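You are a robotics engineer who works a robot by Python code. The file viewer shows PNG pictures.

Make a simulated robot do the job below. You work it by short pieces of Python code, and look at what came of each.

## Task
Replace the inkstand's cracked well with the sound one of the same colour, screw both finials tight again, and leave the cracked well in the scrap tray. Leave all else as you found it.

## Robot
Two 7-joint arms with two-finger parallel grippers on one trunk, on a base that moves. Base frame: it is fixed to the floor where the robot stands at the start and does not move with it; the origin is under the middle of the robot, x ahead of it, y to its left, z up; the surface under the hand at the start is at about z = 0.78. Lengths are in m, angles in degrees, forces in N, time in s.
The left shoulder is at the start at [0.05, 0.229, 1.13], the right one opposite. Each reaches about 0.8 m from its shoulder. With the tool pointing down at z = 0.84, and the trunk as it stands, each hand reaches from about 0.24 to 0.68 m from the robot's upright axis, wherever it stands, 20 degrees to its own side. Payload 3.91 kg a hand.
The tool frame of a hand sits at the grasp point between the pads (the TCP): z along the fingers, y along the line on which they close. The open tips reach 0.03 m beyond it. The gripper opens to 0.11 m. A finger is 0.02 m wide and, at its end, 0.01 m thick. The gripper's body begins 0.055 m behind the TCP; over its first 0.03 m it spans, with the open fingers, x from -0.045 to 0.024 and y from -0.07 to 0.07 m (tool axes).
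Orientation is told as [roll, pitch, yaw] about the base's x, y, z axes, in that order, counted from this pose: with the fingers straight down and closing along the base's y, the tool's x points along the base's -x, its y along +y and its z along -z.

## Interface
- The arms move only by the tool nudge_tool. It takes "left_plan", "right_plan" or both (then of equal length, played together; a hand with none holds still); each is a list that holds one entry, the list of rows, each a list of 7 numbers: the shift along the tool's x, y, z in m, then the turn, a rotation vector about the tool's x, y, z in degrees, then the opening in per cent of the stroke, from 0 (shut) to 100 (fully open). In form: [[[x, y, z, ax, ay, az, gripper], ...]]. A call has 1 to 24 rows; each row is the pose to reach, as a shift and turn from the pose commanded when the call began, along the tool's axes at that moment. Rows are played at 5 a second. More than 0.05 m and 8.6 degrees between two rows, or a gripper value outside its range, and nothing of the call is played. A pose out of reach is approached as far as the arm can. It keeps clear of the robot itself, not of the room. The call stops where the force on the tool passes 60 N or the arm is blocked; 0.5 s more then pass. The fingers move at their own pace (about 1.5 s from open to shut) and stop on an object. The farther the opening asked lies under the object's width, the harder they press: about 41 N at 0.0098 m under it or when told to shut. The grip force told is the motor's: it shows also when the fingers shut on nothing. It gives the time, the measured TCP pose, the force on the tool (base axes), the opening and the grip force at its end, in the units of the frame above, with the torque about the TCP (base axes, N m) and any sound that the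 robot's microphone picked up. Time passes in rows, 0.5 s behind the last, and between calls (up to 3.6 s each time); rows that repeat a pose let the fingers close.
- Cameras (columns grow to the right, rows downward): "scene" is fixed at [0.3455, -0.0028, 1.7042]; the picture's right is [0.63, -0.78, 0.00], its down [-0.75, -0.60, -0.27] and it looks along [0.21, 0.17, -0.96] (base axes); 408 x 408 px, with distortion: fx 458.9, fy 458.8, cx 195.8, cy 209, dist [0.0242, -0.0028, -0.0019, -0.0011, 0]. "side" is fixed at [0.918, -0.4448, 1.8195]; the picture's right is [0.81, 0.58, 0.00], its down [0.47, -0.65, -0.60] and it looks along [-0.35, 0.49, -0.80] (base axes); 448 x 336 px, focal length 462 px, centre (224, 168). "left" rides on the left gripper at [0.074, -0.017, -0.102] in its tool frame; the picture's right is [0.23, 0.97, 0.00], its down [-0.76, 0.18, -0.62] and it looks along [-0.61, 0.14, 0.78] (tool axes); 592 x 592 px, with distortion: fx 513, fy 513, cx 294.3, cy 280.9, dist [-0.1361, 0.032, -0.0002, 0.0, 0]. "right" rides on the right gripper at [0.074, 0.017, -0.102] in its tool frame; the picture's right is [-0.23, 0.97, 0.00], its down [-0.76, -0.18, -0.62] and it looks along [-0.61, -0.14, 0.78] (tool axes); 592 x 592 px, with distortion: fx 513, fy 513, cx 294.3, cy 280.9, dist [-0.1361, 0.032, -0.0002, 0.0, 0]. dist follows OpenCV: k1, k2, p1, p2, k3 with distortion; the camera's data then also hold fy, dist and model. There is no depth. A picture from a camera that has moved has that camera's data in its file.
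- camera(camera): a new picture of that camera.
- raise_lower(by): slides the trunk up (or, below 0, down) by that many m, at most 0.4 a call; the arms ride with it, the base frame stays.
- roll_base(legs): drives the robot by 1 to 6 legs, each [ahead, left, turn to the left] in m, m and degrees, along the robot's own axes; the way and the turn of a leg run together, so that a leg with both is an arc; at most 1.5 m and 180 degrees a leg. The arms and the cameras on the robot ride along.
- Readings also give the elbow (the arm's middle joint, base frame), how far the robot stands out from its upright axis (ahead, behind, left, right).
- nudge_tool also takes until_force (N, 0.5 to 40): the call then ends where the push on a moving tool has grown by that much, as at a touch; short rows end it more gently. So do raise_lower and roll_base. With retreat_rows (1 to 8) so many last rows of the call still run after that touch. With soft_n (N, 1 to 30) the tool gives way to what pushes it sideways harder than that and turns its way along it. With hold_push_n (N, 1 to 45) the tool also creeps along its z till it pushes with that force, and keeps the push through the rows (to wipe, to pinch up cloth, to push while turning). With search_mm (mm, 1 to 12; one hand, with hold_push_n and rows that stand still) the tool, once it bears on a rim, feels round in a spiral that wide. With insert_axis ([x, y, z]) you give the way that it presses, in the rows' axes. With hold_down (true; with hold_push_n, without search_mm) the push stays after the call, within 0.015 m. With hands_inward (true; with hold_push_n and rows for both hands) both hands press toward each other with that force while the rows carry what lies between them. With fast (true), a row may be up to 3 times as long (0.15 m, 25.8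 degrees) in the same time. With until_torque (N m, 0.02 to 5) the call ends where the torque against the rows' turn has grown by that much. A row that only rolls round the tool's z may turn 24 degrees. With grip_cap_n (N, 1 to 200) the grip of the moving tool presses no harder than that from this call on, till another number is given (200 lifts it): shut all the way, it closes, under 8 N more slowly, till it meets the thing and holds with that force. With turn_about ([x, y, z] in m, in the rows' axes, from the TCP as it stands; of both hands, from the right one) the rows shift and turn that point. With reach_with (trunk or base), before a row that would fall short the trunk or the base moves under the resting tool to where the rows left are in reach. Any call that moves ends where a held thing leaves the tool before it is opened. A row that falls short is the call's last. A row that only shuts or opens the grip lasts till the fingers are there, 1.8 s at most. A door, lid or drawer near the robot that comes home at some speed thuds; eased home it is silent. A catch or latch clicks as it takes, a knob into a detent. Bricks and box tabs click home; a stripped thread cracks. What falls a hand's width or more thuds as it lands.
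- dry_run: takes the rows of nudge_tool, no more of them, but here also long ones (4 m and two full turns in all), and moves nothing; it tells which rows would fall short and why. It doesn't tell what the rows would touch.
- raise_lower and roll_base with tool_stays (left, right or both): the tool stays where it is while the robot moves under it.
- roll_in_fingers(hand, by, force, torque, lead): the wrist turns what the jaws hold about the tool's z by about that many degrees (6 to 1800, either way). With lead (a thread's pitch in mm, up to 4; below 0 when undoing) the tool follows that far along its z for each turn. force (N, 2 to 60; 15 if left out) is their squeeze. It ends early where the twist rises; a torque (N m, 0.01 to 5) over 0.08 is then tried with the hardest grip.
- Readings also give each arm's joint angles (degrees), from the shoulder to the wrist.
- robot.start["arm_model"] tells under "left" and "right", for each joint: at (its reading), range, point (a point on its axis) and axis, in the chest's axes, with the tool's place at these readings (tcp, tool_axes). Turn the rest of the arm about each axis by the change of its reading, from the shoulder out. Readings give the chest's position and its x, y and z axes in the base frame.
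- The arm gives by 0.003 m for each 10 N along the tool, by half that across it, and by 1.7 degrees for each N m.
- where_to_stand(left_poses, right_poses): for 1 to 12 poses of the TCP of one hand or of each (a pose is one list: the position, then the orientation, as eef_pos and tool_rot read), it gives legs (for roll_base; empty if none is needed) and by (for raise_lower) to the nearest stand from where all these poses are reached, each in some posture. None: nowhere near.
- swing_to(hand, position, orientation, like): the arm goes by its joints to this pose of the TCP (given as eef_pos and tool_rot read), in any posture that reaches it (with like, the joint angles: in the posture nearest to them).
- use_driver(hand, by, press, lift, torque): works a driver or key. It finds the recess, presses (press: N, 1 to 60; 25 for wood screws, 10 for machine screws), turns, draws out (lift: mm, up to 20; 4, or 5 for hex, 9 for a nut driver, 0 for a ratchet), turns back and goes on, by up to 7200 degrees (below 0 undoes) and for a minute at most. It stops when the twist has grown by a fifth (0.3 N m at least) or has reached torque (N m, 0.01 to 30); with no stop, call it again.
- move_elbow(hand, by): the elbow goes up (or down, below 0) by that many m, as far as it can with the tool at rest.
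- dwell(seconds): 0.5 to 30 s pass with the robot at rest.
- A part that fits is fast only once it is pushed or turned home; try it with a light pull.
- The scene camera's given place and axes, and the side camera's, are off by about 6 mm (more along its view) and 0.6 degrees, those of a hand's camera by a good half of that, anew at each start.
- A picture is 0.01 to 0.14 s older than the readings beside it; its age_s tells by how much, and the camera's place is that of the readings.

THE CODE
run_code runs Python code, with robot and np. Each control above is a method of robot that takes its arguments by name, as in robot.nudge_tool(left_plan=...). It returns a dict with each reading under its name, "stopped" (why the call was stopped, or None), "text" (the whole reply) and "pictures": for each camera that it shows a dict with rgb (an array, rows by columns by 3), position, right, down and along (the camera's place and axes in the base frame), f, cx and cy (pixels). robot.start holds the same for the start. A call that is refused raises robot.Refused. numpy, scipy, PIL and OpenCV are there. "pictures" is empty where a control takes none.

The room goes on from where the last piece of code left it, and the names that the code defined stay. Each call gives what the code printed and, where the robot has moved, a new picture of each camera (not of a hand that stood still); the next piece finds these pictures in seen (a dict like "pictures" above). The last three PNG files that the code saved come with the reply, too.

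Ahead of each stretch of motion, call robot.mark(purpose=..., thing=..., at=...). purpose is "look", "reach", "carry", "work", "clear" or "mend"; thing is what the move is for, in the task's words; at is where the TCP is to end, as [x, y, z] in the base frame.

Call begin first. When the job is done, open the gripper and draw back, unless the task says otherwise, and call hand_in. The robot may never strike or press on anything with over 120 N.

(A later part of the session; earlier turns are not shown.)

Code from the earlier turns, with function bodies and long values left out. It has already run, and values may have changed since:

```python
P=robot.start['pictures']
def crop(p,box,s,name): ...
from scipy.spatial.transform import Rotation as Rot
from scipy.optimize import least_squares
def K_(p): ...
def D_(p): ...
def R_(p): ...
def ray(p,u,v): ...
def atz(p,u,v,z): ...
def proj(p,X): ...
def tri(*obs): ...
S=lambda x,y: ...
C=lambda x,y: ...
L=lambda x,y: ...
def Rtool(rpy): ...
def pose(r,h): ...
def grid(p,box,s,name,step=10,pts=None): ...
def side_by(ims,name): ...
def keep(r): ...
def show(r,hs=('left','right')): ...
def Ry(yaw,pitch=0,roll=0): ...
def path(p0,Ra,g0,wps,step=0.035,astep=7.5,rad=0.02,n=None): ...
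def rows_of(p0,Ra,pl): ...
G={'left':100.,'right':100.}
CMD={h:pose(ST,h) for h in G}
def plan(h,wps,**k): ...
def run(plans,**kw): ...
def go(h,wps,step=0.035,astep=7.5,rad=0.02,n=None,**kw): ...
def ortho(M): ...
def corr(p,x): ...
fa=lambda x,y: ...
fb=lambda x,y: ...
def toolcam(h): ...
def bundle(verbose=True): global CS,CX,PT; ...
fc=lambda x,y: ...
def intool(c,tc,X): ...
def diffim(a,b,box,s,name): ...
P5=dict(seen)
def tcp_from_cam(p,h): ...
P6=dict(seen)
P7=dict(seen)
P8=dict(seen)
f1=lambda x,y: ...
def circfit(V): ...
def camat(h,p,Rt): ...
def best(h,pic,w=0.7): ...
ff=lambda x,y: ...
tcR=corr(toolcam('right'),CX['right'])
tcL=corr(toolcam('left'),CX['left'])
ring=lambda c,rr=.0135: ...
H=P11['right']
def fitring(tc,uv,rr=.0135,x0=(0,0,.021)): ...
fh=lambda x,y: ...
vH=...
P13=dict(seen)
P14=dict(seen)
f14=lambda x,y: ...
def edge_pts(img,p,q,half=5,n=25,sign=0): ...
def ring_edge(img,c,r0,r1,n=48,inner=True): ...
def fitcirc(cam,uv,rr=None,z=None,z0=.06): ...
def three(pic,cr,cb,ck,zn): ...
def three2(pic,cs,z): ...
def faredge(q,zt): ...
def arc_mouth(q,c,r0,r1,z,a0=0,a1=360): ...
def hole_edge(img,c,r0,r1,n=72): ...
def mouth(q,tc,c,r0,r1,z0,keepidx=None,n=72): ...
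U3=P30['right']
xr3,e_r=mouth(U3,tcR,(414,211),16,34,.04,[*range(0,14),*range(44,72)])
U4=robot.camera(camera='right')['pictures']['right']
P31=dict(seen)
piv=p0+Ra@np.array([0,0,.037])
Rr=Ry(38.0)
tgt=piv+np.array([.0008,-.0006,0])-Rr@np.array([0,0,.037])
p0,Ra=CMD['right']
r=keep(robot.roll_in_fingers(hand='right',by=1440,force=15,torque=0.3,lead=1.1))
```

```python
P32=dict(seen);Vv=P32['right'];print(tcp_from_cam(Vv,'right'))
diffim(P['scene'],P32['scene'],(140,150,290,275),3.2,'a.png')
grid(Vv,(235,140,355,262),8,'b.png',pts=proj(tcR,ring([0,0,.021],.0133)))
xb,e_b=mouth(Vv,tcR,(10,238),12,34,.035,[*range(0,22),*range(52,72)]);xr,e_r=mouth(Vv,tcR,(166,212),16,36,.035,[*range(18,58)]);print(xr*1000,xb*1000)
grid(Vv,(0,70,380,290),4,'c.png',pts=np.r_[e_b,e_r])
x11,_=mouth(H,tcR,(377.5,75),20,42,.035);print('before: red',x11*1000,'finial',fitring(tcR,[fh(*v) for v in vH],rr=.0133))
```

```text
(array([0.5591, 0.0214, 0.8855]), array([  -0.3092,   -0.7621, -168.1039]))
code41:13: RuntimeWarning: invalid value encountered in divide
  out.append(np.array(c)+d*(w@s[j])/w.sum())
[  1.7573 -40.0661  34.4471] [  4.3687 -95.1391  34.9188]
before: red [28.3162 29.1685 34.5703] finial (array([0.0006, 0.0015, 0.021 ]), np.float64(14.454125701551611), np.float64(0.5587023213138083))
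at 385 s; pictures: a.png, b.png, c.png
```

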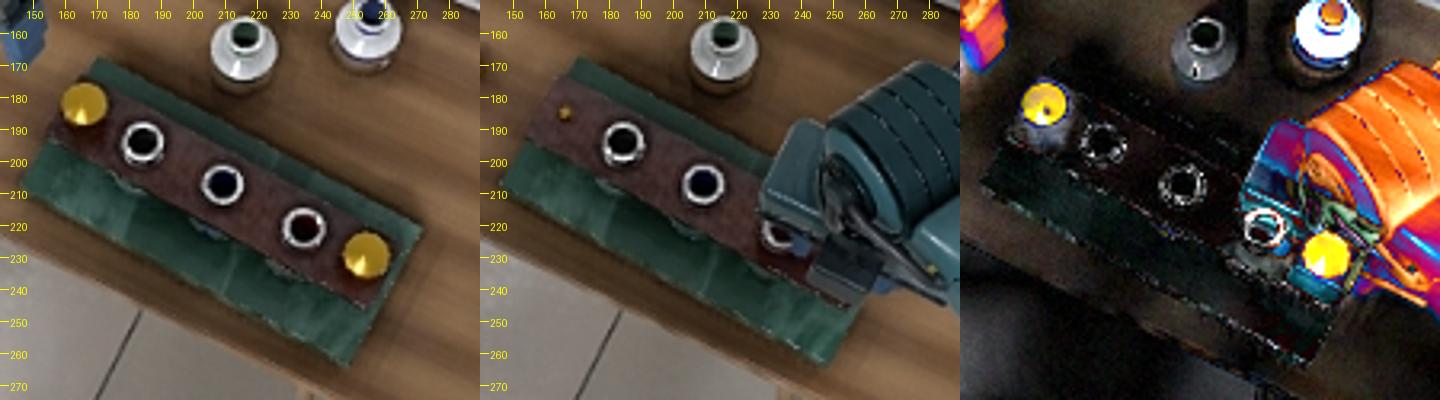

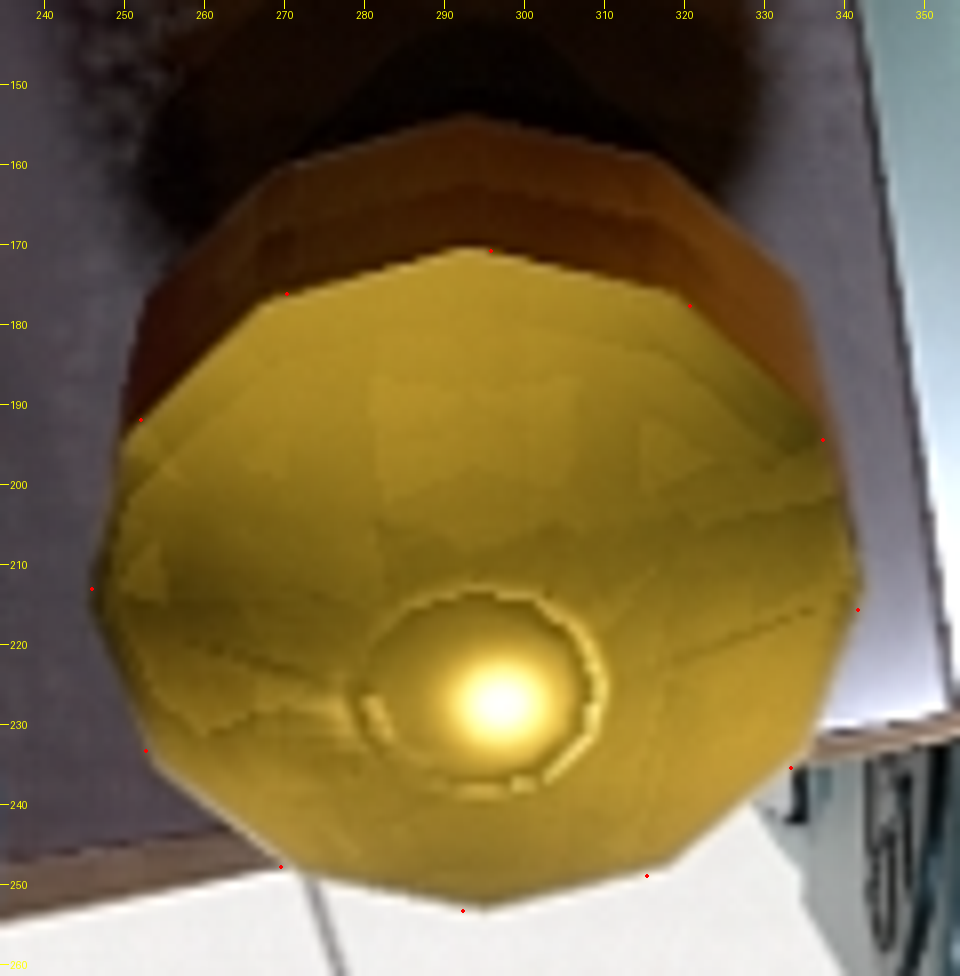

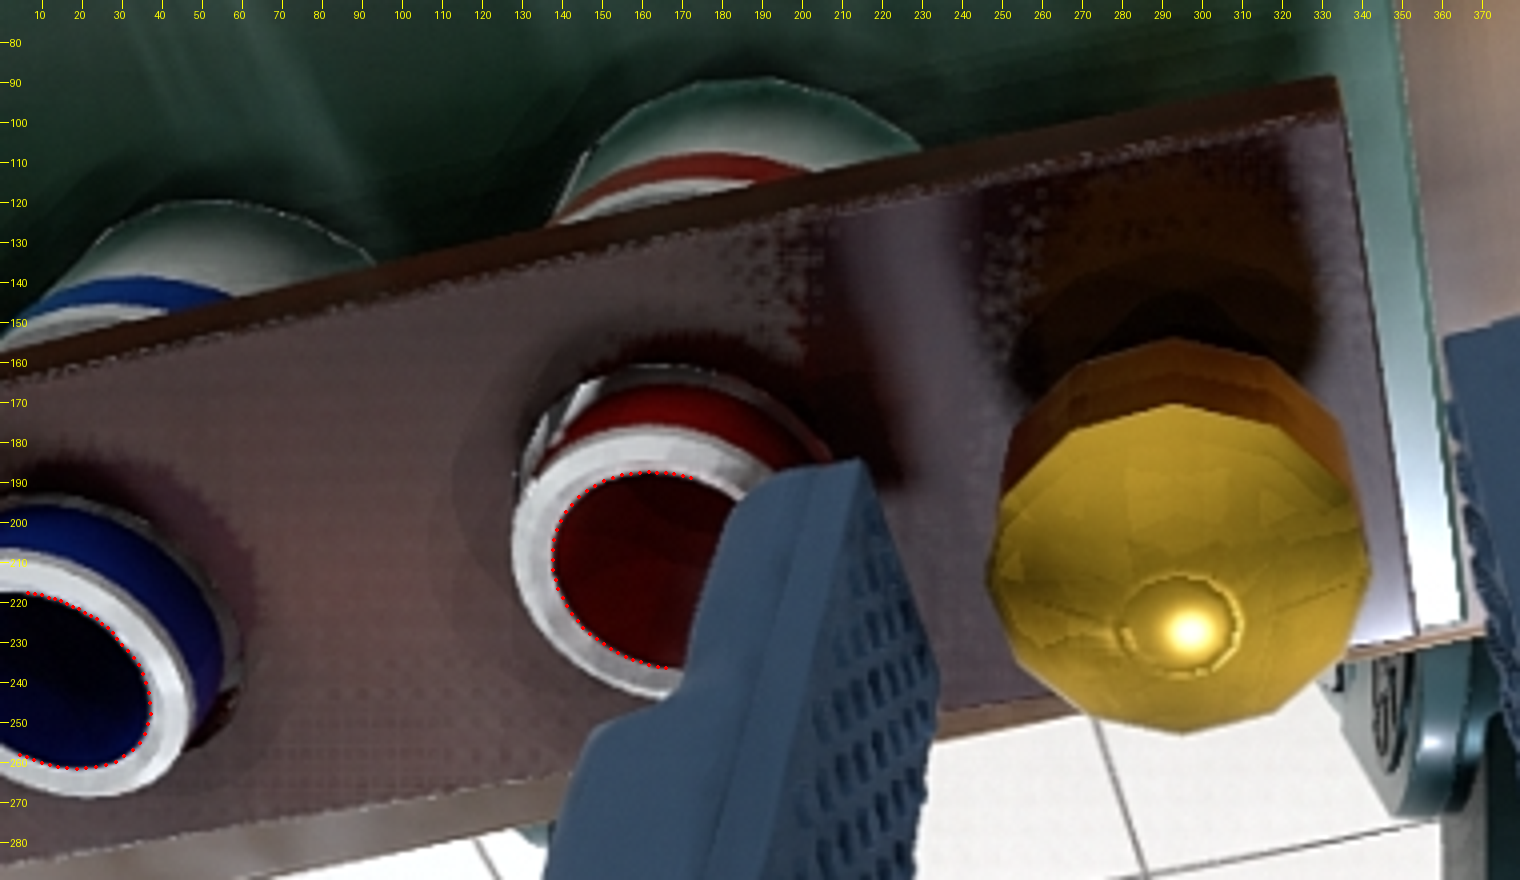

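```python
fv=lambda x,y:(235+x/8-.5,140+y/8-.5)
vV=[(472,246),(676,291),(822,422),(865,586),(812,748),(670,862),(484,910),(300,872),(155,765),(90,602),(122,440),(262,302)]
x,an,e=fitring(tcR,[fv(*v) for v in vV],rr=.0133);print(x*1000,an,e)
CMD['right']=((np.array(r['right_eef_pos'])+tcp_from_cam(Vv,'right')[0])/2,Rtool([-0.3,-0.73,-168.1]));G['right']=36.4
robot.mark(purpose='work',thing='right finial',at=list(map(float,CMD['right'][0])))
da=float(an-15)
r=run({'right':[[0,0,0,0,0,da,30],[0,0,0,0,0,da,0]]},grip_cap_n=200)
y0=r['right_tool_rot'][2]
r=run({'right':[[0,0,0,0,0,a_,0] for a_ in (.5,1,1.5,2,2.5,3,4,5)]},until_torque=0.36)
print(r['text']);print('turned',r['right_tool_rot'][2]-y0)
```

```text
[ 0.8137  0.2365 19.7964] 11.56695956597174 0.5851845650779275
t 385.5 stopped None
right [0.56, 0.0223, 0.886] [-0.3, -0.8, -164.6] F [-0.6, 0.1, 0.3] T [0.05, 0.01, 0.04] w 0.025 41.4 q [76.7, 18.3, -82.7, 92.0, -101.8, 93.6, 57.1]
right cmd [0.5595 0.0219 0.8857] meas-cmd mm [0.4742 0.4295 0.2567]
t 387.0 stopped stopped in row 4 (right hand): the torque grew by the amount asked; the commanded pose is now the measured one
right [0.5599, 0.0223, 0.886] [-0.2, -0.7, -165.4] F [0.2, -0.6, 0.2] T [0.03, 0.03, -0.07] w 0.0249 40.8 q [76.6, 18.3, -82.7, 92.0, -101.9, 93.6, 58.0]
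right cmd [0.5599 0.0223 0.886 ] meas-cmd mm [0. 0. 0.]
clock: 387.0
left_eef_pos: [0.5156, 0.3503, 0.9049]
left_tool_rot: [-0.4, -0.1, 59.0]
left_force: [1.4, 0.5, -0.2]
left_torque: [0.01, 0.01, -0.01]
left_grip_width: 0.0409
left_finger_force: 0.0
left_joint angles: [64.6, 65.7, -66.2, 114.7, 80.7, -94.3, 105.3]
left_elbow: [0.2907, 0.5538, 1.0745]
right_eef_pos: [0.5599, 0.0223, 0.886]
right_tool_rot: [-0.2, -0.7, -165.4]
right_force: [0.2, -0.6, 0.2]
right_torque: [0.03, 0.03, -0.07]
right_grip_width: 0.0249
right_finger_force: 40.8
right_joint angles: [76.6, 18.3, -82.7, 92.0, -101.9, 93.6, 58.0]
right_elbow: [0.4531, -0.2578, 1.0594]
right joints allow a turn about the tool's z of: [120.0, -230.0]
trunk travel left (down, up): [-0.349, 0.154]
robot x, y, heading: [0.1133, 0.0507, 0.2]
stands out: [0.552, 0.295, 0.573, 0.367]
chest position: [0.1107, 0.0498, 1.1286]
chest axes: [[1.0, 0.0, 0.0], [0.0, 1.0, 0.0], [0.0, 0.0, 1.0]]
stopped in row 4 (right hand): the torque grew by the amount asked; the commanded pose is now the measured one
turned -0.8000000000000114
at 387 s; pictures: scene, right, side
```

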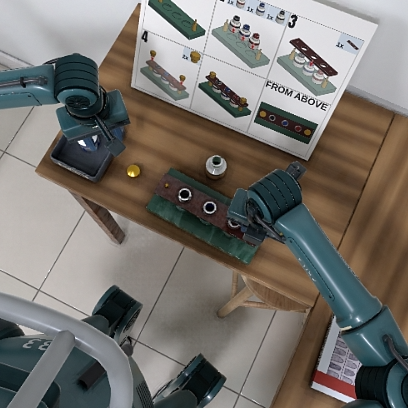

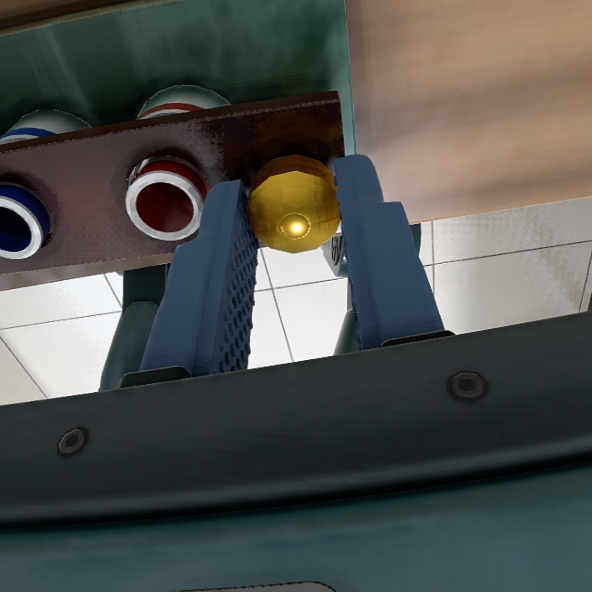

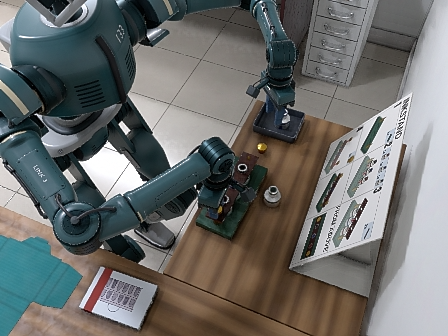

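```python
P33=dict(seen)
p0,Ra=CMD['right'];tgt=[0.555,-0.11,0.96]
robot.mark(purpose='clear',thing='right finial',at=tgt)
rows=[[0,0,0,0,0,0,38]]+rows_of(p0,Ra,path(p0,Ra,38,[(p0+[0,0,.045],Ra,42),(tgt,Ra,60)],step=0.028))
r=run({'right':rows})
tgt=[0.5195,0.2948,0.858];Rl=Ry(89.2)
robot.mark(purpose='reach',thing='left finial',at=tgt)
r=go('left',[([0.519,0.303,0.893],Ry(80),40),(tgt,Rl,40)],step=0.02)
```

```text
t 389.6 stopped None
right [0.5542, -0.112, 0.9593] [-0.3, -0.7, -165.4] F [0.1, -1.3, 0.3] T [0.03, 0.0, 0.02] w 0.0662 0.1 q [81.4, 40.6, -75.4, 105.2, -93.3, 100.6, 48.9]
right cmd [ 0.555 -0.11   0.96 ] meas-cmd mm [-0.8 -2.  -0.7]
t 391.4 stopped None
left [0.5193, 0.2942, 0.8592] [-0.5, 0.1, 89.0] F [-0.3, 0.1, -0.8] T [0.02, 0.05, 0.01] w 0.0439 0.0 q [59.5, 56.2, -68.0, 113.7, 73.0, -92.6, 142.8]
left cmd [0.5195 0.2948 0.858 ] meas-cmd mm [-0.2 -0.6  1.2]
at 391 s; pictures: scene, right, left, side
```

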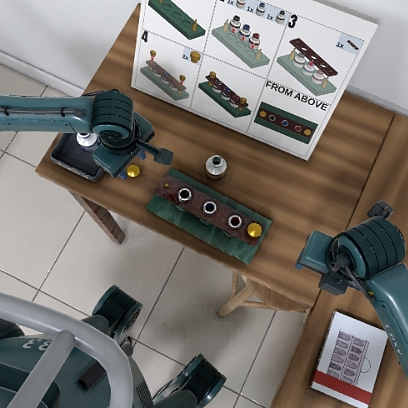

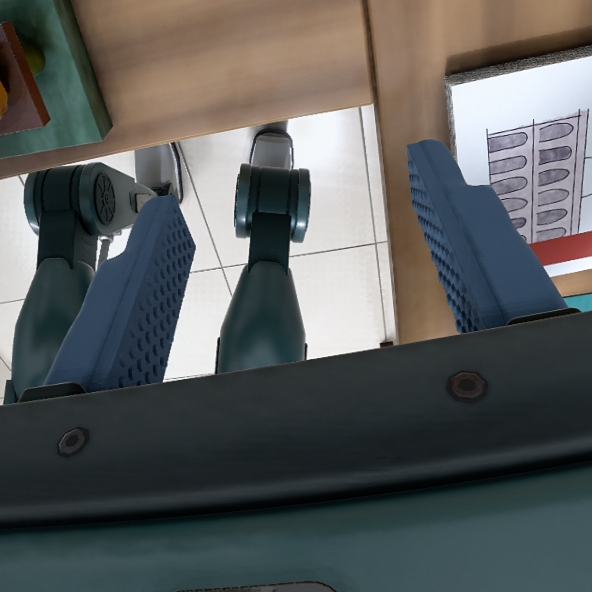

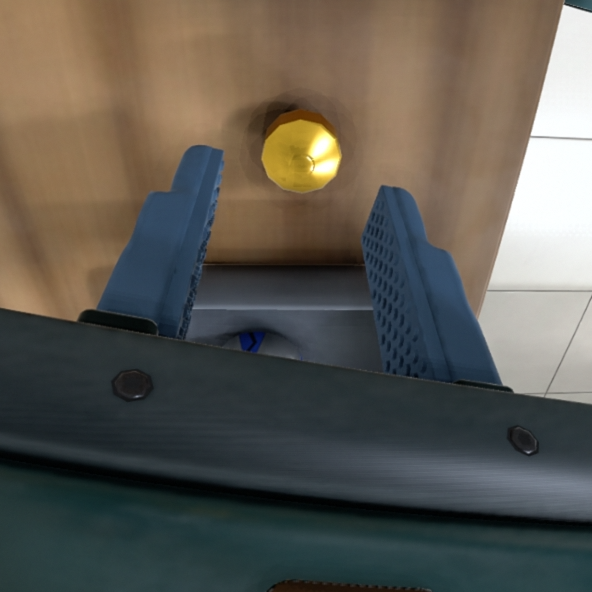

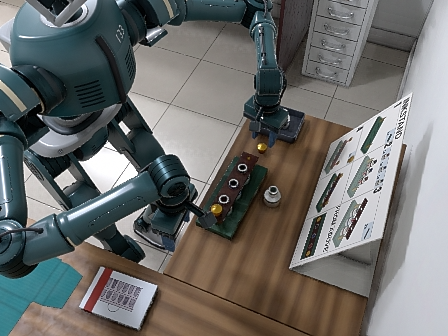

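```python
P34=dict(seen);U=P34['left'];print(tcp_from_cam(U,'left'))
grid(U,(245,95,355,205),9,'a.png',pts=proj(tcL,ring([0,0,.0555],.0133)))
f7=lambda x,y:(220+x/7-.5,120+y/7-.5)
v7=[(521,369),(697,408),(820,528),(813,818),(703,912),(537,954),(372,922),(250,828),(340,418)]
print('held earlier',fitring(tcL,[f7(*v) for v in v7],rr=.0133,x0=(0,0,.019)))
```

```text
(array([0.5204, 0.2966, 0.8581]), array([-0.4128,  0.0379, 89.0391]))
held earlier (array([-0.0002, -0.0003,  0.0192]), np.float64(15.051840123737238), np.float64(0.6543747387537201))
at 391 s; pictures: a.png
```

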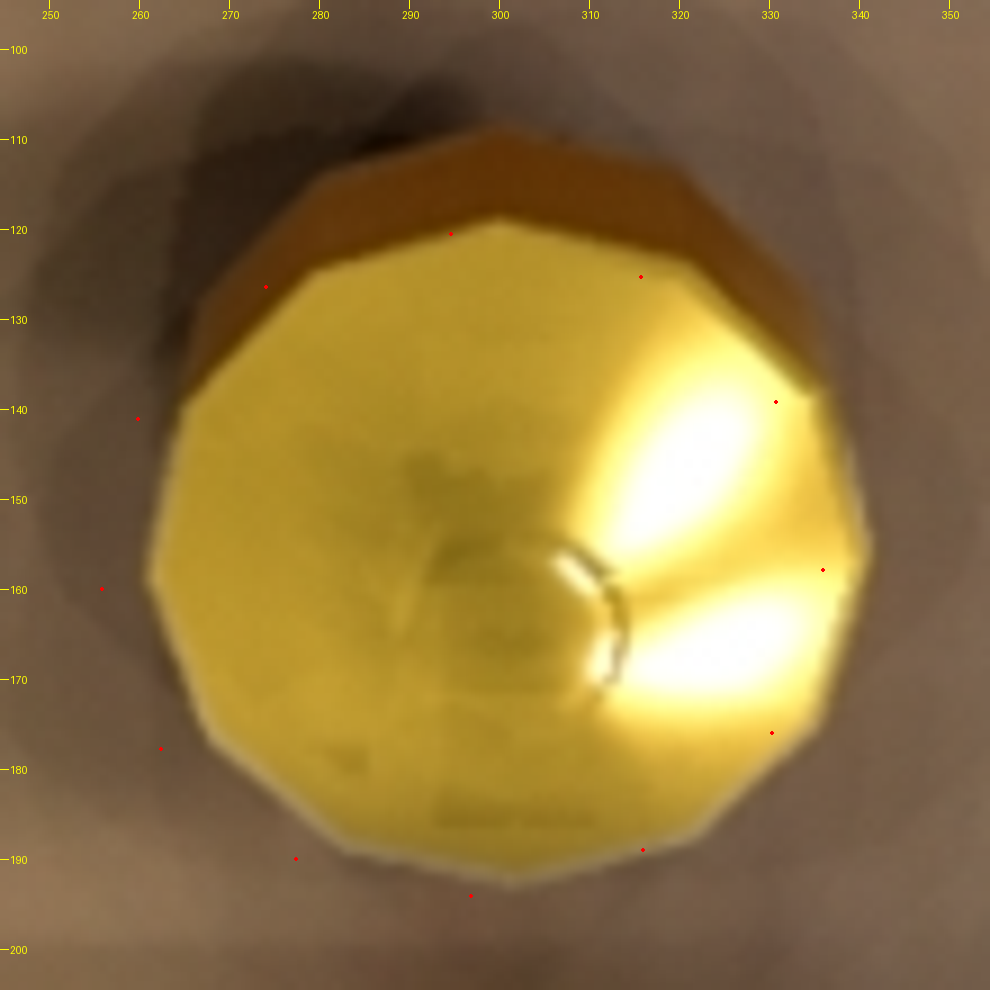

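```python
fu=lambda x,y:(245+x/9-.5,95+y/9-.5)
vU=[(500,216),(692,260),(825,385),(874,545),(820,728),(697,840),(514,888),(342,852),(208,740),(146,578),(181,405),(312,269)]
x,an,e=fitring(tcL,[fu(*v) for v in vU],rr=.0133,x0=(0,0,.055));print(x*1000,an,e)
CMD['left']=(np.array([0.5198,0.2952,0.8584]),Rtool([-0.4,0.05,89.05]))
p0,Ra=CMD['left'];fin=p0+Ra@x;print(fin)
tgt=fin+[0,0,.0198]
robot.mark(purpose='reach',thing='left finial',at=list(map(float,tgt)))
rows=plan('left',[(tgt+[0,0,.016],Rl,38),(tgt,Rl,33)],step=0.017);rows.append(rows[-1][:6]+[0])
r=run({'left':rows},grip_cap_n=30)
W1=robot.camera(camera='left')['pictures']['left'];print(tcp_from_cam(W1,'left'))
if np.linalg.norm(r['left_force'])<6 and r['left_grip_width']>.023:
    robot.mark(purpose='carry',thing='left finial',at=[0.5285,0.2099,0.888])
    r=go('left',[(tgt+[0,0,.078],Rl,0),([0.527,0.225,0.91],Rl,0),([0.5285,0.2099,0.904],Rl,0)],step=0.022,rad=0.018)
```

```text
[ 1.6406  1.3882 53.9132] 14.659490648458387 0.49521936212418755
[0.5188 0.2935 0.8045]
t 394.0 stopped None
left [0.5199, 0.2917, 0.8234] [0.2, 0.1, 88.9] F [-0.5, -0.5, -0.5] T [0.01, 0.0, 0.02] w 0.0253 24.1 q [56.0, 54.8, -69.8, 111.1, 69.6, -89.1, 141.9]
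left cmd [0.5188 0.2935 0.8243] meas-cmd mm [ 1.1396 -1.8293 -0.8799]
(array([0.521 , 0.2931, 0.8233]), array([ 0.1991,  0.1616, 88.8448]))
t 396.4 stopped None
left [0.5299, 0.2084, 0.9053] [0.2, 0.0, 88.9] F [-0.3, -0.3, -0.6] T [0.02, 0.01, 0.02] w 0.0253 24.0 q [66.4, 41.0, -67.7, 111.1, 75.8, -102.0, 154.1]
left cmd [0.5285 0.2099 0.904 ] meas-cmd mm [ 1.4 -1.5  1.3]
at 396 s; pictures: scene, left, side
```

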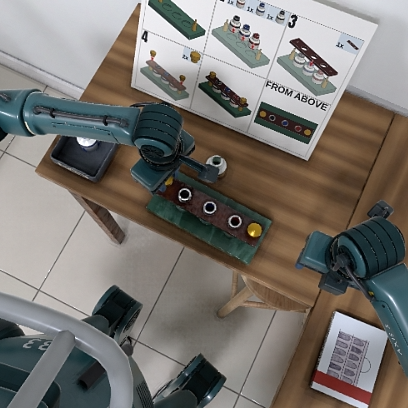

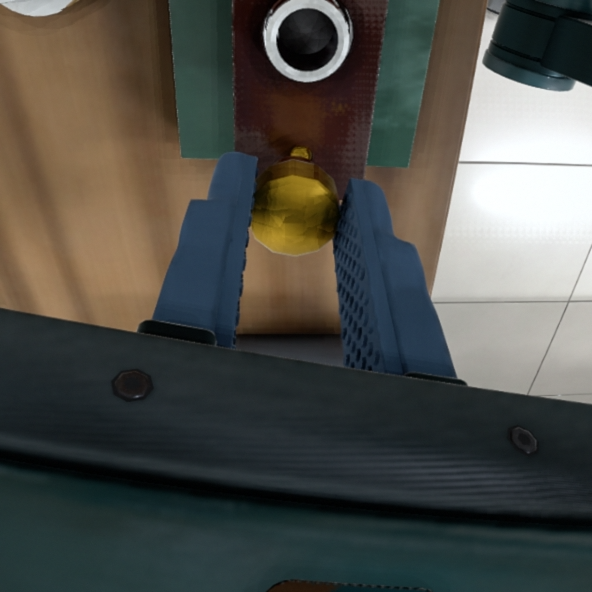

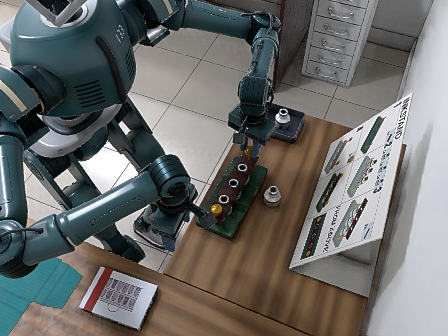

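```python
P35=dict(seen);W2=P35['left'];print(tcp_from_cam(W2,'left'))
xk,e_k=mouth(W2,tcL,(308,39),18,40,.052);print('black now',xk*1000)
for z in (.051,.052,.053,.054):print(z,fitcirc(tcL,e_k,z=z)[0]*1000)
x5,e5=mouth(P5['left'],tcL,(304,46),20,44,.037);x6,e6=mouth(P6['left'],tcL,(302,47),20,44,.041);print('P5',x5*1000,'P6',x6*1000)
f5=lambda x,y:(160+x/4.5-.5,y/4.5-.5)
v5=[(610,749),(728,773),(810,850),(832,943),(800,1035),(722,1100),(620,1127),(520,1108),(436,1048),(398,955),(416,858),(493,782)]
print('P5 finial',fitring(tcL,[f5(*v) for v in v5],rr=.0133)[0]*1000)
im=dict(W2);im['rgb']=np.clip(W2['rgb'].astype(float)*1.6,0,255).astype('uint8')
grid(im,(235,130,355,262),8,'a.png',pts=proj(tcL,ring([0,0,.019],.0133)))
side_by([grid(q,(160,0,440,260),2.8,None,step=20) for q in (P6['left'],W2)],'b.png')
```

```text
(array([0.5299, 0.208 , 0.9047]), array([ 0.2325,  0.0639, 88.8197]))
black now [38.3464 -5.933  52.6944]
0.051 [38.7157 -6.0609  8.7229]
0.052 [38.4978 -5.9854  8.7801]
0.053 [38.2798 -5.9099  8.8373]
0.054 [38.0619 -5.8345  8.8945]
P5 [39.9499 -7.2752 36.3834] P6 [38.714  -7.403  41.0418]
P5 finial [ 1.4106 -0.2844 19.8601]
at 396 s; pictures: a.png, b.png
```

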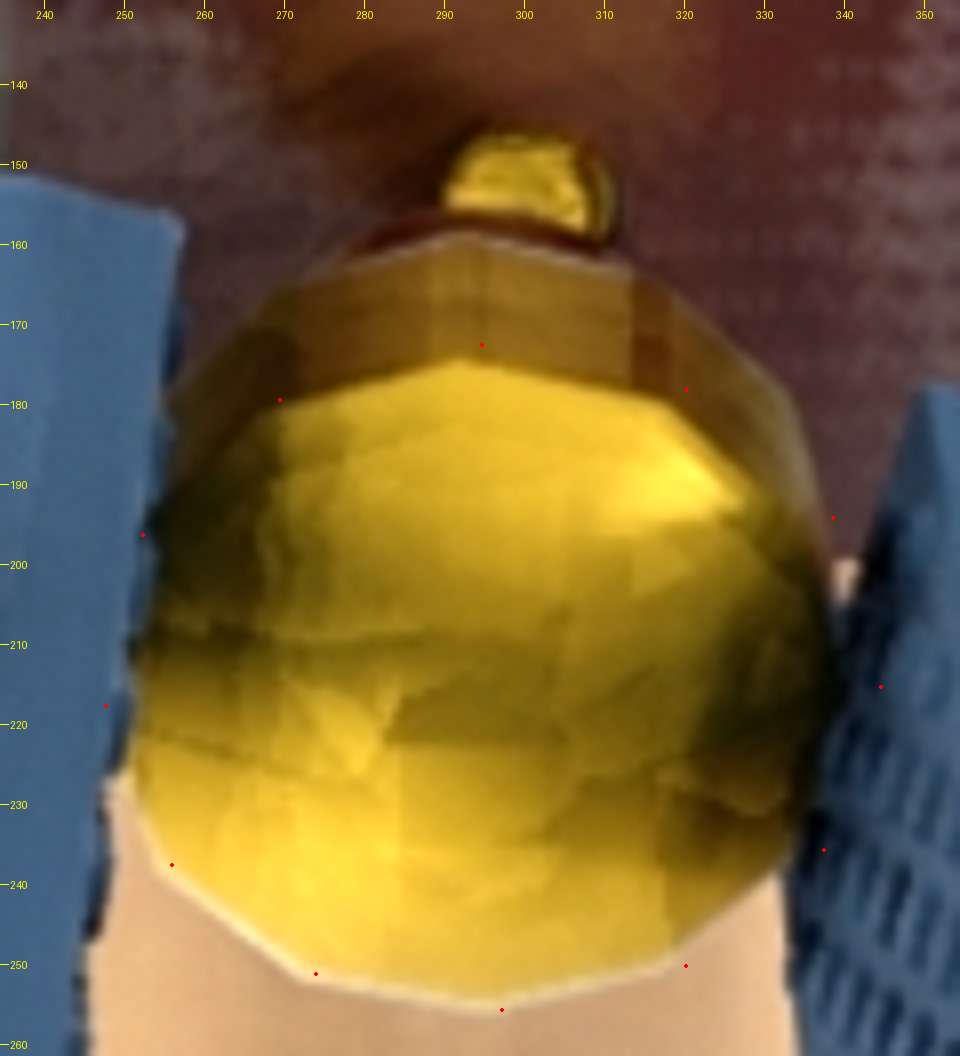

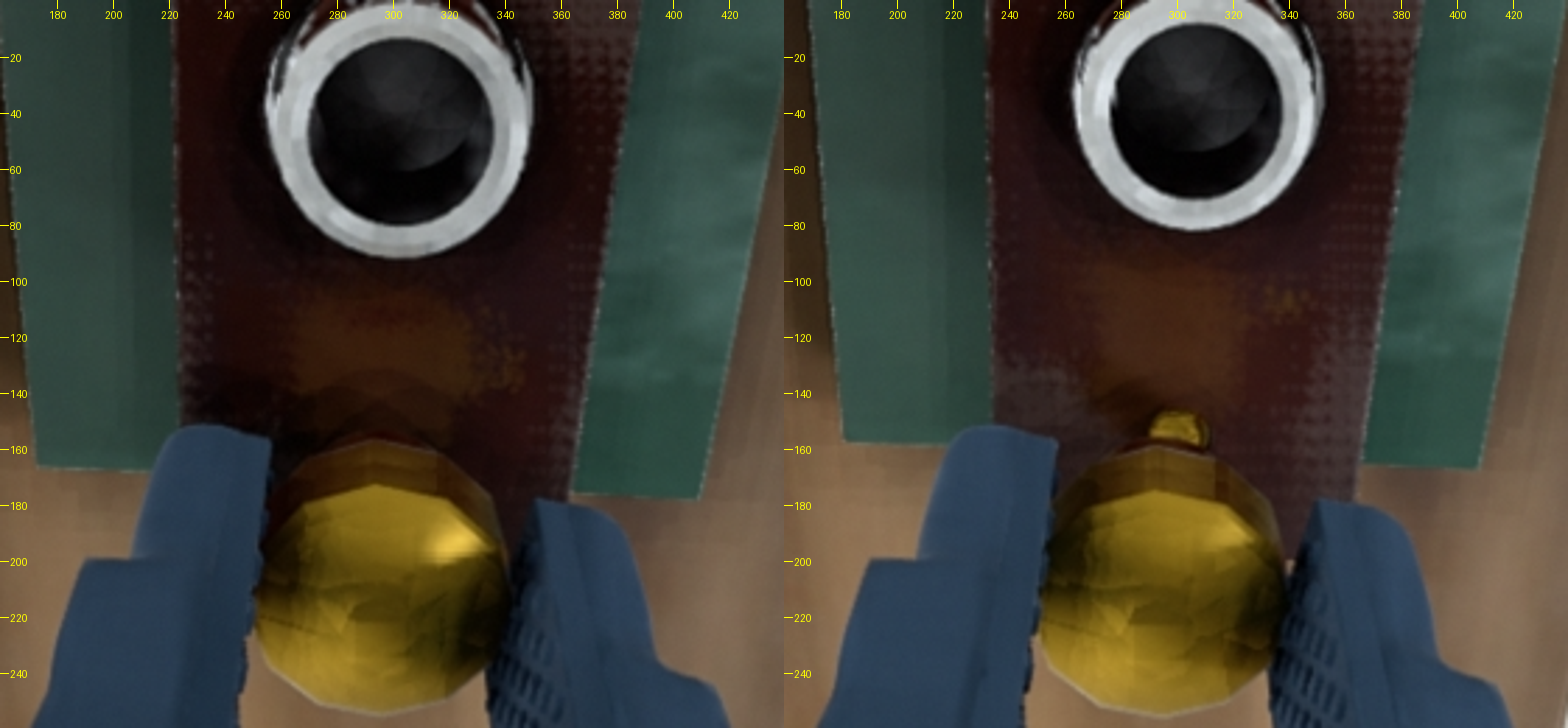

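```python
def bright(q,k):
    im=dict(q);im['rgb']=np.clip(q['rgb'].astype(float)*k,0,255).astype('uint8');return im
side_by([grid(bright(q,k),(240,140,350,265),5.4,None,pts=proj(tcL,ring([0,0,.019],.0133))) for q,k in ((P8['left'],1.1),(W1,1.1),(W2,1.5))],'a.png')
from scipy.ndimage import map_coordinates,gaussian_filter
def prism_fit(q,tc,x0,rr=.0133,hh=.010,tilt=False,draw=None):
    im=gaussian_filter(q['rgb'].astype(float),(.6,.6,0))
    def rg(x,dz):
        a_=x[3]+np.radians(30*np.arange(13));L_=np.c_[rr*np.cos(a_),rr*np.sin(a_),np.full(13,dz)]
        return x[:3]+L_@Rot.from_rotvec([x[4],x[5],0]).as_matrix().T
    def segs(x):
        T_=proj(tc,rg(x,0));B_=proj(tc,rg(x,hh));mid=np.degrees(x[3])+15+30*np.arange(12);out=[]
        for i in range(12):
            c_=np.cos(np.radians(mid[i]))
            if abs(c_)>.3: out.append((T_[i],T_[i+1]))
            if c_>.8: out.append((B_[i],B_[i+1]))
        return out
    x=np.r_[x0,np.radians(15),0,0]
    for half in (4,2.5,2):
        data=[]
        for k,(p_,q_) in enumerate(segs(x)):
            d=(q_-p_)/np.linalg.norm(q_-p_);nn=np.array([-d[1],d[0]]);s=np.arange(-half,half+.01,.2)
            for t in np.linspace(.2,.8,7):
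                xy=p_+t*(q_-p_)+s[:,None]*nn
                v=np.stack([map_coordinates(im[...,j],[xy[:,1],xy[:,0]],order=1) for j in range(3)],1)
                g=np.linalg.norm(np.gradient(v,axis=0),axis=1);w=np.clip(g-.7*g.max(),0,None);data.append((k,p_+t*(q_-p_)+nn*(w@s)/w.sum()))
        def res(y):
            sg=segs(y);o=[]
            for k,pt in data:
                p_,q_=sg[k];d=(q_-p_)/np.linalg.norm(q_-p_);o.append(d[0]*(pt-p_)[1]-d[1]*(pt-p_)[0])
            return np.r_[o,y[4]/.002,y[5]/(.05 if tilt else .0005)]
        s_=least_squares(res,x,x_scale=[.001]*3+[.02]*3,loss='soft_l1',f_scale=.3);x=s_.x
    return np.round(np.r_[x[:3]*1000,np.degrees(x[3:])],2),round(float(np.median(np.abs(s_.fun))),2)
for n_,q,x0 in(('P5',P5['left'],(.001,0,.02)),('P6',P6['left'],(0,0,.0195)),('P7',P7['left'],(0,-.0003,.0192)),('P8',P8['left'],(0,-.0003,.0192)),('W1',W1,(-.0005,-.0004,.0195)),('W2',W2,(-.0005,-.0004,.0195))):
    print(n_,prism_fit(q,tcL,x0),prism_fit(q,tcL,x0,tilt=True))
```

```text
P5 (array([ 1.21, -0.32, 20.26, 15.38,  0.01,  0.  ]), 0.25) (array([ 1.31, -0.36, 20.07, 15.41,  0.01,  0.48]), 0.27)
P6 (array([-0.48, -0.16, 20.04, 15.3 ,  0.01,  0.  ]), 0.27) (array([-0.4 , -0.21, 19.84, 15.3 ,  0.  ,  0.46]), 0.21)
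P7 (array([ 0.05, -0.32, 18.81, 15.04,  0.  ,  0.  ]), 0.24) (array([ 0.63, -0.45, 17.83, 15.57,  0.  ,  0.91]), 0.36)
P8 (array([ 0.13, -0.34, 18.7 , 15.59, -0.  ,  0.  ]), 0.19) (array([ 0.16, -0.35, 18.62, 15.66, -0.  ,  0.17]), 0.2)
Traceback (most recent call last):
  File "code71", line 35, in <module>
    print(n_,prism_fit(q,tcL,x0),prism_fit(q,tcL,x0,tilt=True))
                                 ~~~~~~~~~^^^^^^^^^^^^^^^^^^^^
  File "code71", line 32, in prism_fit
    s_=least_squares(res,x,x_scale=[.001]*3+[.02]*3,loss='soft_l1',f_scale=.3);x=s_.x
  File "code71", line 30, in res
    p_,q_=sg[k];d=(q_-p_)/np.linalg.norm(q_-p_);o.append(d[0]*(pt-p_)[1]-d[1]*(pt-p_)[0])
          ~~^^^
IndexError: list index out of range
at 396 s; pictures: a.png
```

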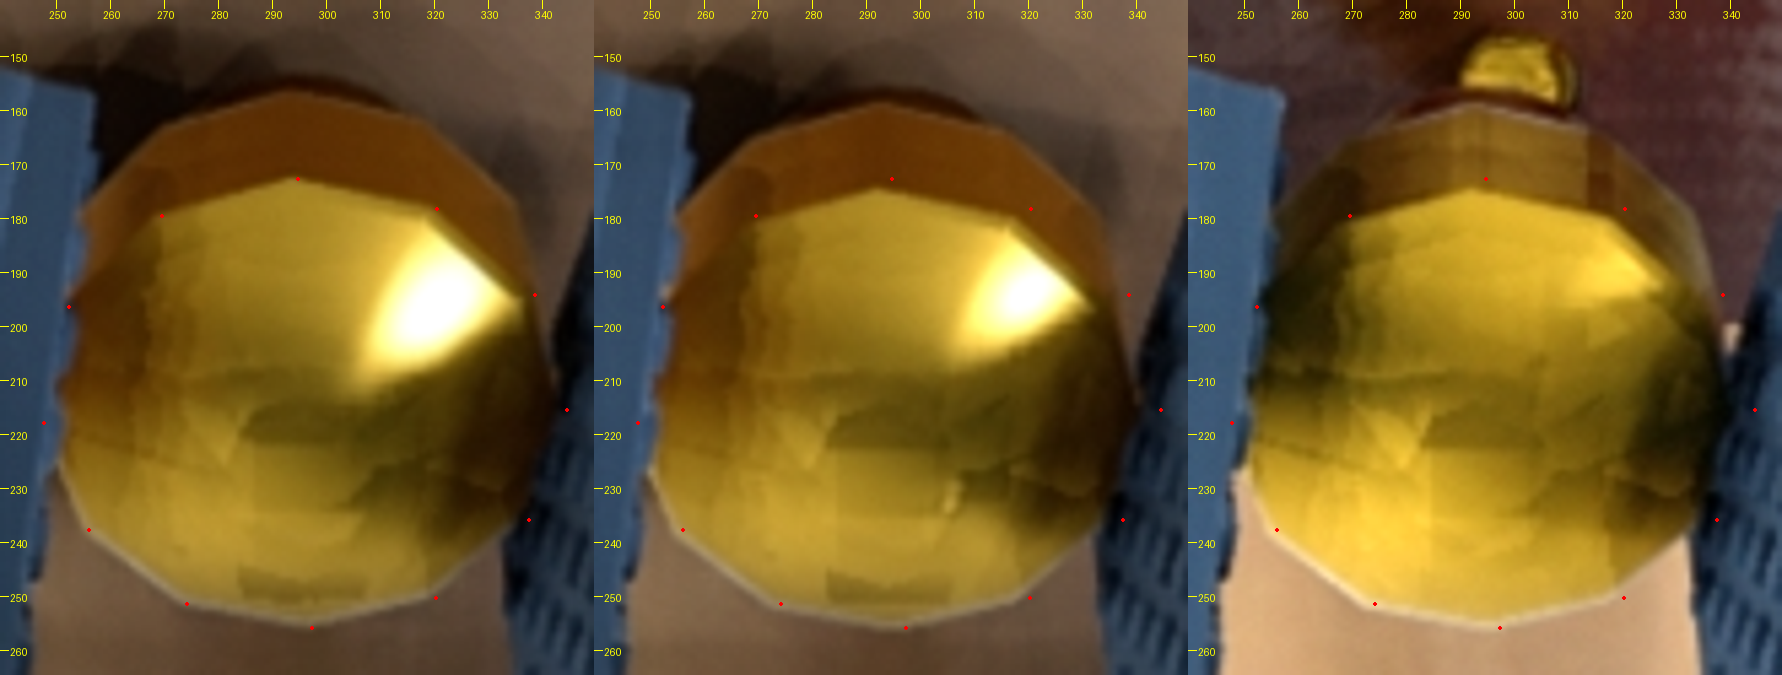

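```python
for n_,q in(('W1',W1),('W2',W2)):print(n_,prism_fit(q,tcL,(-.0012,-.0005,.0205)))
for n_,q in(('P13',P13['right']),('P14',P14['right']),('U3',U3),('U4',P31['right']),('V',Vv)):
    try:print(n_,prism_fit(q,tcR,(0,0,{'P13':.021,'P14':.024,'V':.021}.get(n_,.019))))
    except Exception as ex:print(n_,ex)
x31,_=mouth(P31['right'],tcR,(419,216),16,34,.036,[*range(0,14),*range(44,72)]);print('U3 red',xr3*1000,'U4 red',x31*1000)
# stud from its own near edge at the bar's top
zb=xk[2]+.009
pe=atz(tcL,299.5,145.8,zb);print('stud near edge',pe*1000,'sides',atz(tcL,290,156,zb-.001)*1000,atz(tcL,308.5,156,zb-.001)*1000)
```

```text
W1 (array([-1.49, -0.43, 20.59, 15.16, -0.02, -0.  ]), 0.19)
W2 (array([-2.08, -0.23, 21.9 , 16.04,  0.  ,  0.  ]), 0.29)
P13 list index out of range
P14 (array([ 1.39,  0.25, 22.51, 14.8 , -0.02, -0.  ]), 0.2)
U3 (array([-0.05,  0.18, 19.04, 13.71, -0.02,  0.  ]), 0.22)
U4 (array([-0.45,  0.09, 19.46, 12.87, -0.02,  0.  ]), 0.42)
V list index out of range
U3 red [-19.3642  34.5095  39.806 ] U4 red [-20.7032  35.5048  38.4338]
stud near edge [ 2.1423  0.7947 61.6944] sides [-1.8213 -1.5865 60.6944] [-0.356   4.5588 60.6944]
at 396 s; pictures: none, as the robot has not moved
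```

```python
FH=np.array([-.0015,-.0004,.0206])
def studoff(q,c,z0):
    xk_,_=mouth(q,tcL,c,18,44,z0);st=xk_[:2]-np.array([.03896,-.00733]);print('black',xk_*1000,'stud - finial',(st-FH[:2])*1000,'above seat',(xk_[2]-FH[2]-.0136)*1000);return st-FH[:2]
robot.mark(purpose='carry',thing='left finial',at=[0.5285,0.2099,0.888])
r=run({'left':[[.0007,.0016,.004,0,0,0,0],[.0007,.0016,.0085,0,0,0,0]]})
W3=robot.camera(camera='left')['pictures']['left'];print(tcp_from_cam(W3,'left'))
so=studoff(W3,(303,44),.044)
```

```text
t 397.1 stopped None
left [0.5268, 0.2081, 0.8957] [0.2, 0.1, 88.9] F [-0.2, 0.3, -1.1] T [0.03, -0.01, 0.01] w 0.0253 24.0 q [66.4, 41.6, -69.5, 111.6, 75.4, -100.2, 154.4]
left cmd [0.5269 0.2092 0.8955] meas-cmd mm [-0.0904 -1.1224  0.2   ]
(array([0.5278, 0.2094, 0.8947]), array([ 0.3026,  0.1935, 88.9244]))
black [38.7981 -8.8136 43.453 ] stud - finial [ 1.3381 -1.0836] above seat 9.252951977467541
at 397 s; pictures: scene, left, side
```

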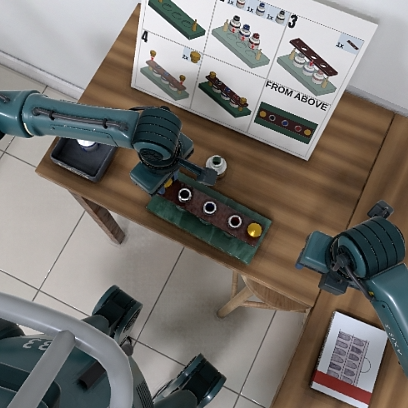

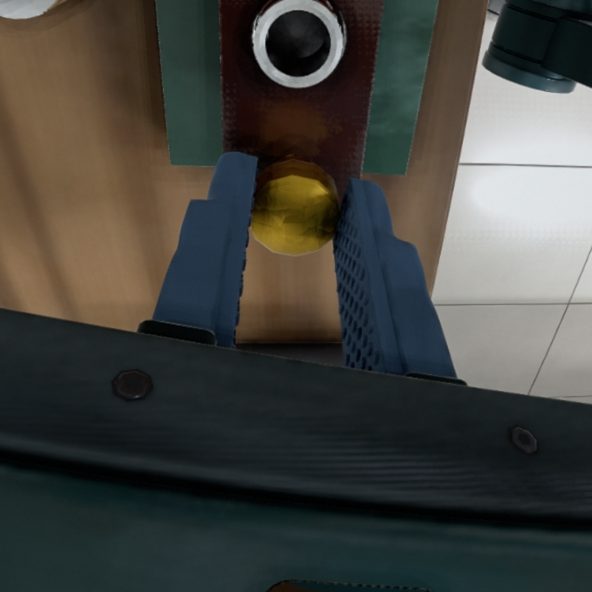

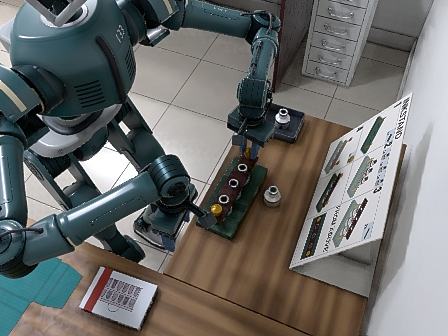

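```python
robot.mark(purpose='carry',thing='left finial',at=[0.5285,0.2099,0.888])
r=run({'left':[[.0011,-.0008,.001,0,0,0,0]]})
W4=robot.camera(camera='left')['pictures']['left'];so=studoff(W4,(301,47),.043)
if np.linalg.norm(so)<.0008:
    r=run({'left':[[float(so[0])*.7,float(so[1])*.7,d,0,0,0,0] for d in (.001,.002,.003,.004,.005,.006,.007,.008,.009)]},until_force=6)
    W5=robot.camera(camera='left')['pictures']['left'];so=studoff(W5,(302,50),.038)
```

```text
t 397.7 stopped None
left [0.5296, 0.2065, 0.8944] [0.2, 0.1, 88.9] F [-0.2, -0.2, -1.3] T [0.02, -0.05, 0.02] w 0.0253 23.9 q [66.4, 41.3, -69.6, 111.2, 75.2, -100.1, 154.3]
left cmd [0.5277 0.2081 0.8945] meas-cmd mm [ 1.9251 -1.6113 -0.1   ]
black [37.0813 -7.4658 42.2693] stud - finial [-0.3787  0.2642] above seat 8.069260310236452
t 399.2 stopped stopped in row 5 (left hand): the force on the tool changed by as much as was asked; the commanded pose now lies on the row's line, as far along as the tool got
left [0.5277, 0.2064, 0.8906] [0.2, 0.2, 88.9] F [0.3, -0.9, 0.0] T [-0.01, -0.02, -0.01] w 0.0253 23.9 q [65.9, 41.3, -69.8, 111.1, 74.7, -99.7, 154.2]
left cmd [0.5277 0.2064 0.8906] meas-cmd mm [0. 0. 0.]
black [36.6885 -7.4452 38.5893] stud - finial [-0.7715  0.2848] above seat 4.389346415214367
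at 399 s; pictures: scene, left, side
```

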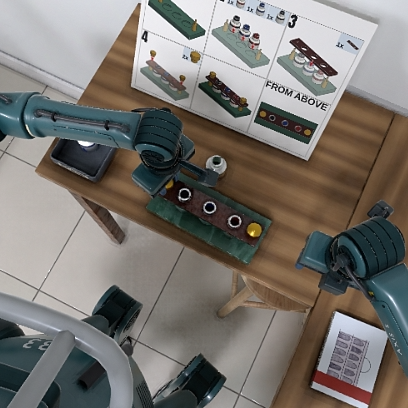

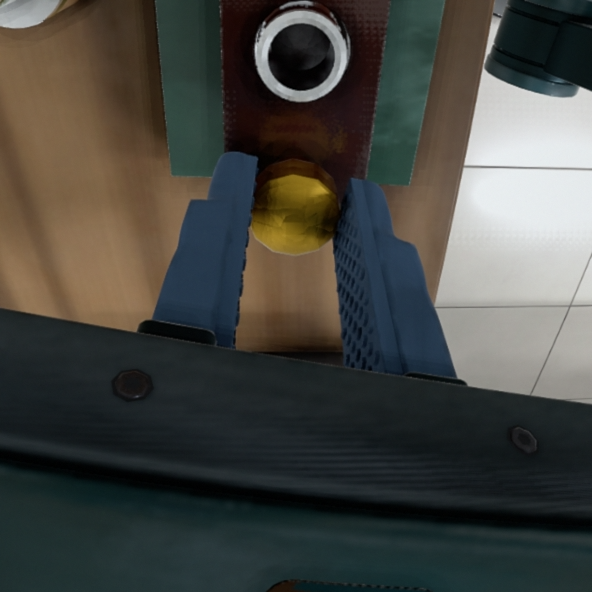

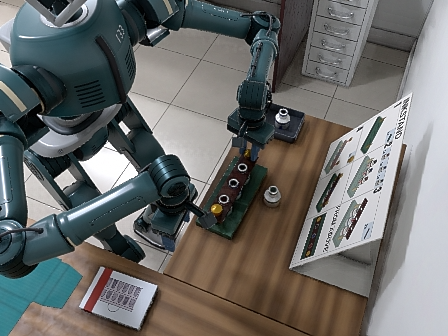

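```python
P36=dict(seen)
CMD['left']=(np.array([0.5282,0.2070,0.8904]),Rtool([0.22,0.18,88.9]))
robot.mark(purpose='work',thing='left finial',at=[0.5282,0.212,0.889])
n=22;rows=[[0,0,.0011,0,0,0,0]]+[[0,0,.0011+.0006*i/n,0,0,180*i/n-(0.01 if i==n else 0),0] for i in range(1,n+1)]
ECC=np.array([-.0025,-.0003,0])
r=keep(robot.nudge_tool(left_plan=[rows],turn_about=list(map(float,ECC)),until_torque=0.2,until_force=12))
print(r['text'])
```

```text
clock: 404.2
left_eef_pos: [0.528, 0.2123, 0.8897]
left_tool_rot: [-0.3, 0.0, -91.1]
left_force: [-2.1, -2.9, 0.4]
left_torque: [-0.01, -0.02, 0.03]
left_grip_width: 0.0253
left_finger_force: 23.9
left_joint angles: [74.1, 43.8, -79.9, 111.2, 79.3, -93.3, -25.0]
left_elbow: [0.3901, 0.4788, 1.0661]
right_eef_pos: [0.553, -0.1123, 0.9597]
right_tool_rot: [-0.2, -0.8, -165.4]
right_force: [-0.3, -1.0, 0.9]
right_torque: [-0.02, -0.01, -0.02]
right_grip_width: 0.0662
right_finger_force: 0.1
right_joint angles: [81.4, 40.5, -75.4, 105.1, -93.3, 100.7, 48.9]
right_elbow: [0.4055, -0.3676, 1.0976]
left joints allow a turn about the tool's z of: [140.0, -200.0]
trunk travel left (down, up): [-0.349, 0.154]
robot x, y, heading: [0.1133, 0.0507, 0.2]
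stands out: [0.546, 0.295, 0.492, 0.482]
chest position: [0.1101, 0.0486, 1.1287]
chest axes: [[1.0, 0.0, 0.0002], [0.0, 1.0, 0.0002], [-0.0002, -0.0002, 1.0]]
at 404 s; pictures: scene, left, side
```

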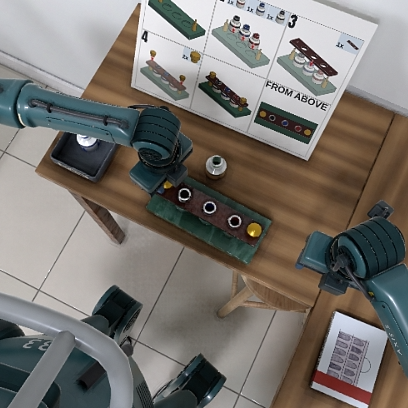

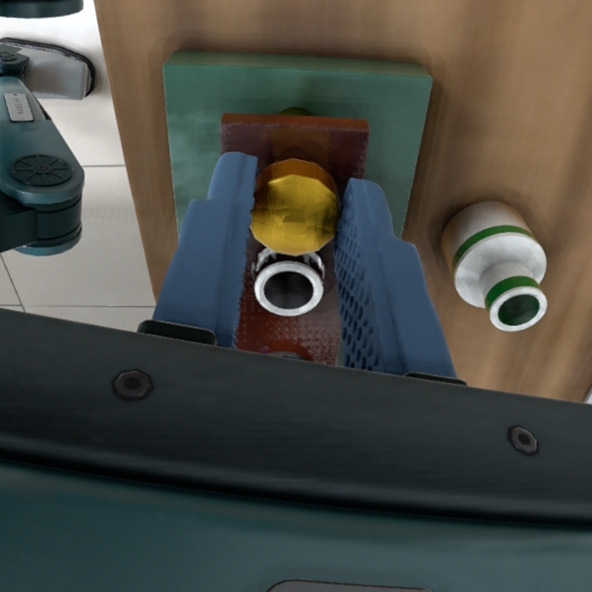

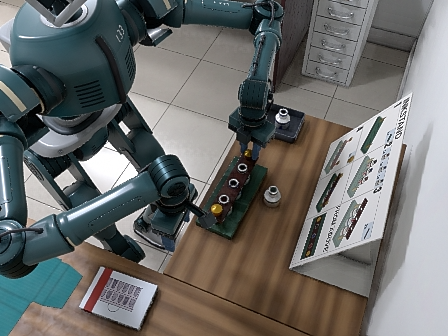

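```python
P37=dict(seen)
CMD['left']=(np.array([0.5281,0.2122,0.8893]),Rtool([-0.3,0,-91.1]));G['left']=0
robot.mark(purpose='work',thing='left finial',at=[0.528,0.2095,0.886])
r=run({'left':[[0,0,0,0,0,0,33],[-.0027,-.0005,.0005,0,0,0,33]]})
W6=robot.camera(camera='left')['pictures']['left']
ft,e=prism_fit(W6,tcL,(.001,0,.020));print(ft,e)
grid(W6,(235,135,355,262),7,'a.png',pts=proj(tcL,ring([0.001,-.0002,.020],.0133)))
```

```text
t 405.2 stopped None
left [0.5281, 0.2099, 0.8889] [-0.3, 0.0, -91.1] F [-0.4, 0.3, 0.4] T [-0.02, 0.0, 0.01] w 0.0362 0.0 q [74.0, 43.4, -79.9, 111.1, 79.1, -93.3, -24.7]
left cmd [0.5275 0.2095 0.8888] meas-cmd mm [0.5544 0.3899 0.0974]
Traceback (most recent call last):
  File "code76", line 7, in <module>
    ft,e=prism_fit(W6,tcL,(.001,0,.020));print(ft,e)
         ~~~~~~~~~^^^^^^^^^^^^^^^^^^^^^^
  File "code71", line 32, in prism_fit
    s_=least_squares(res,x,x_scale=[.001]*3+[.02]*3,loss='soft_l1',f_scale=.3);x=s_.x
  File "code71", line 30, in res
    p_,q_=sg[k];d=(q_-p_)/np.linalg.norm(q_-p_);o.append(d[0]*(pt-p_)[1]-d[1]*(pt-p_)[0])
          ~~^^^
IndexError: list index out of range
at 405 s; pictures: scene, left, side
```

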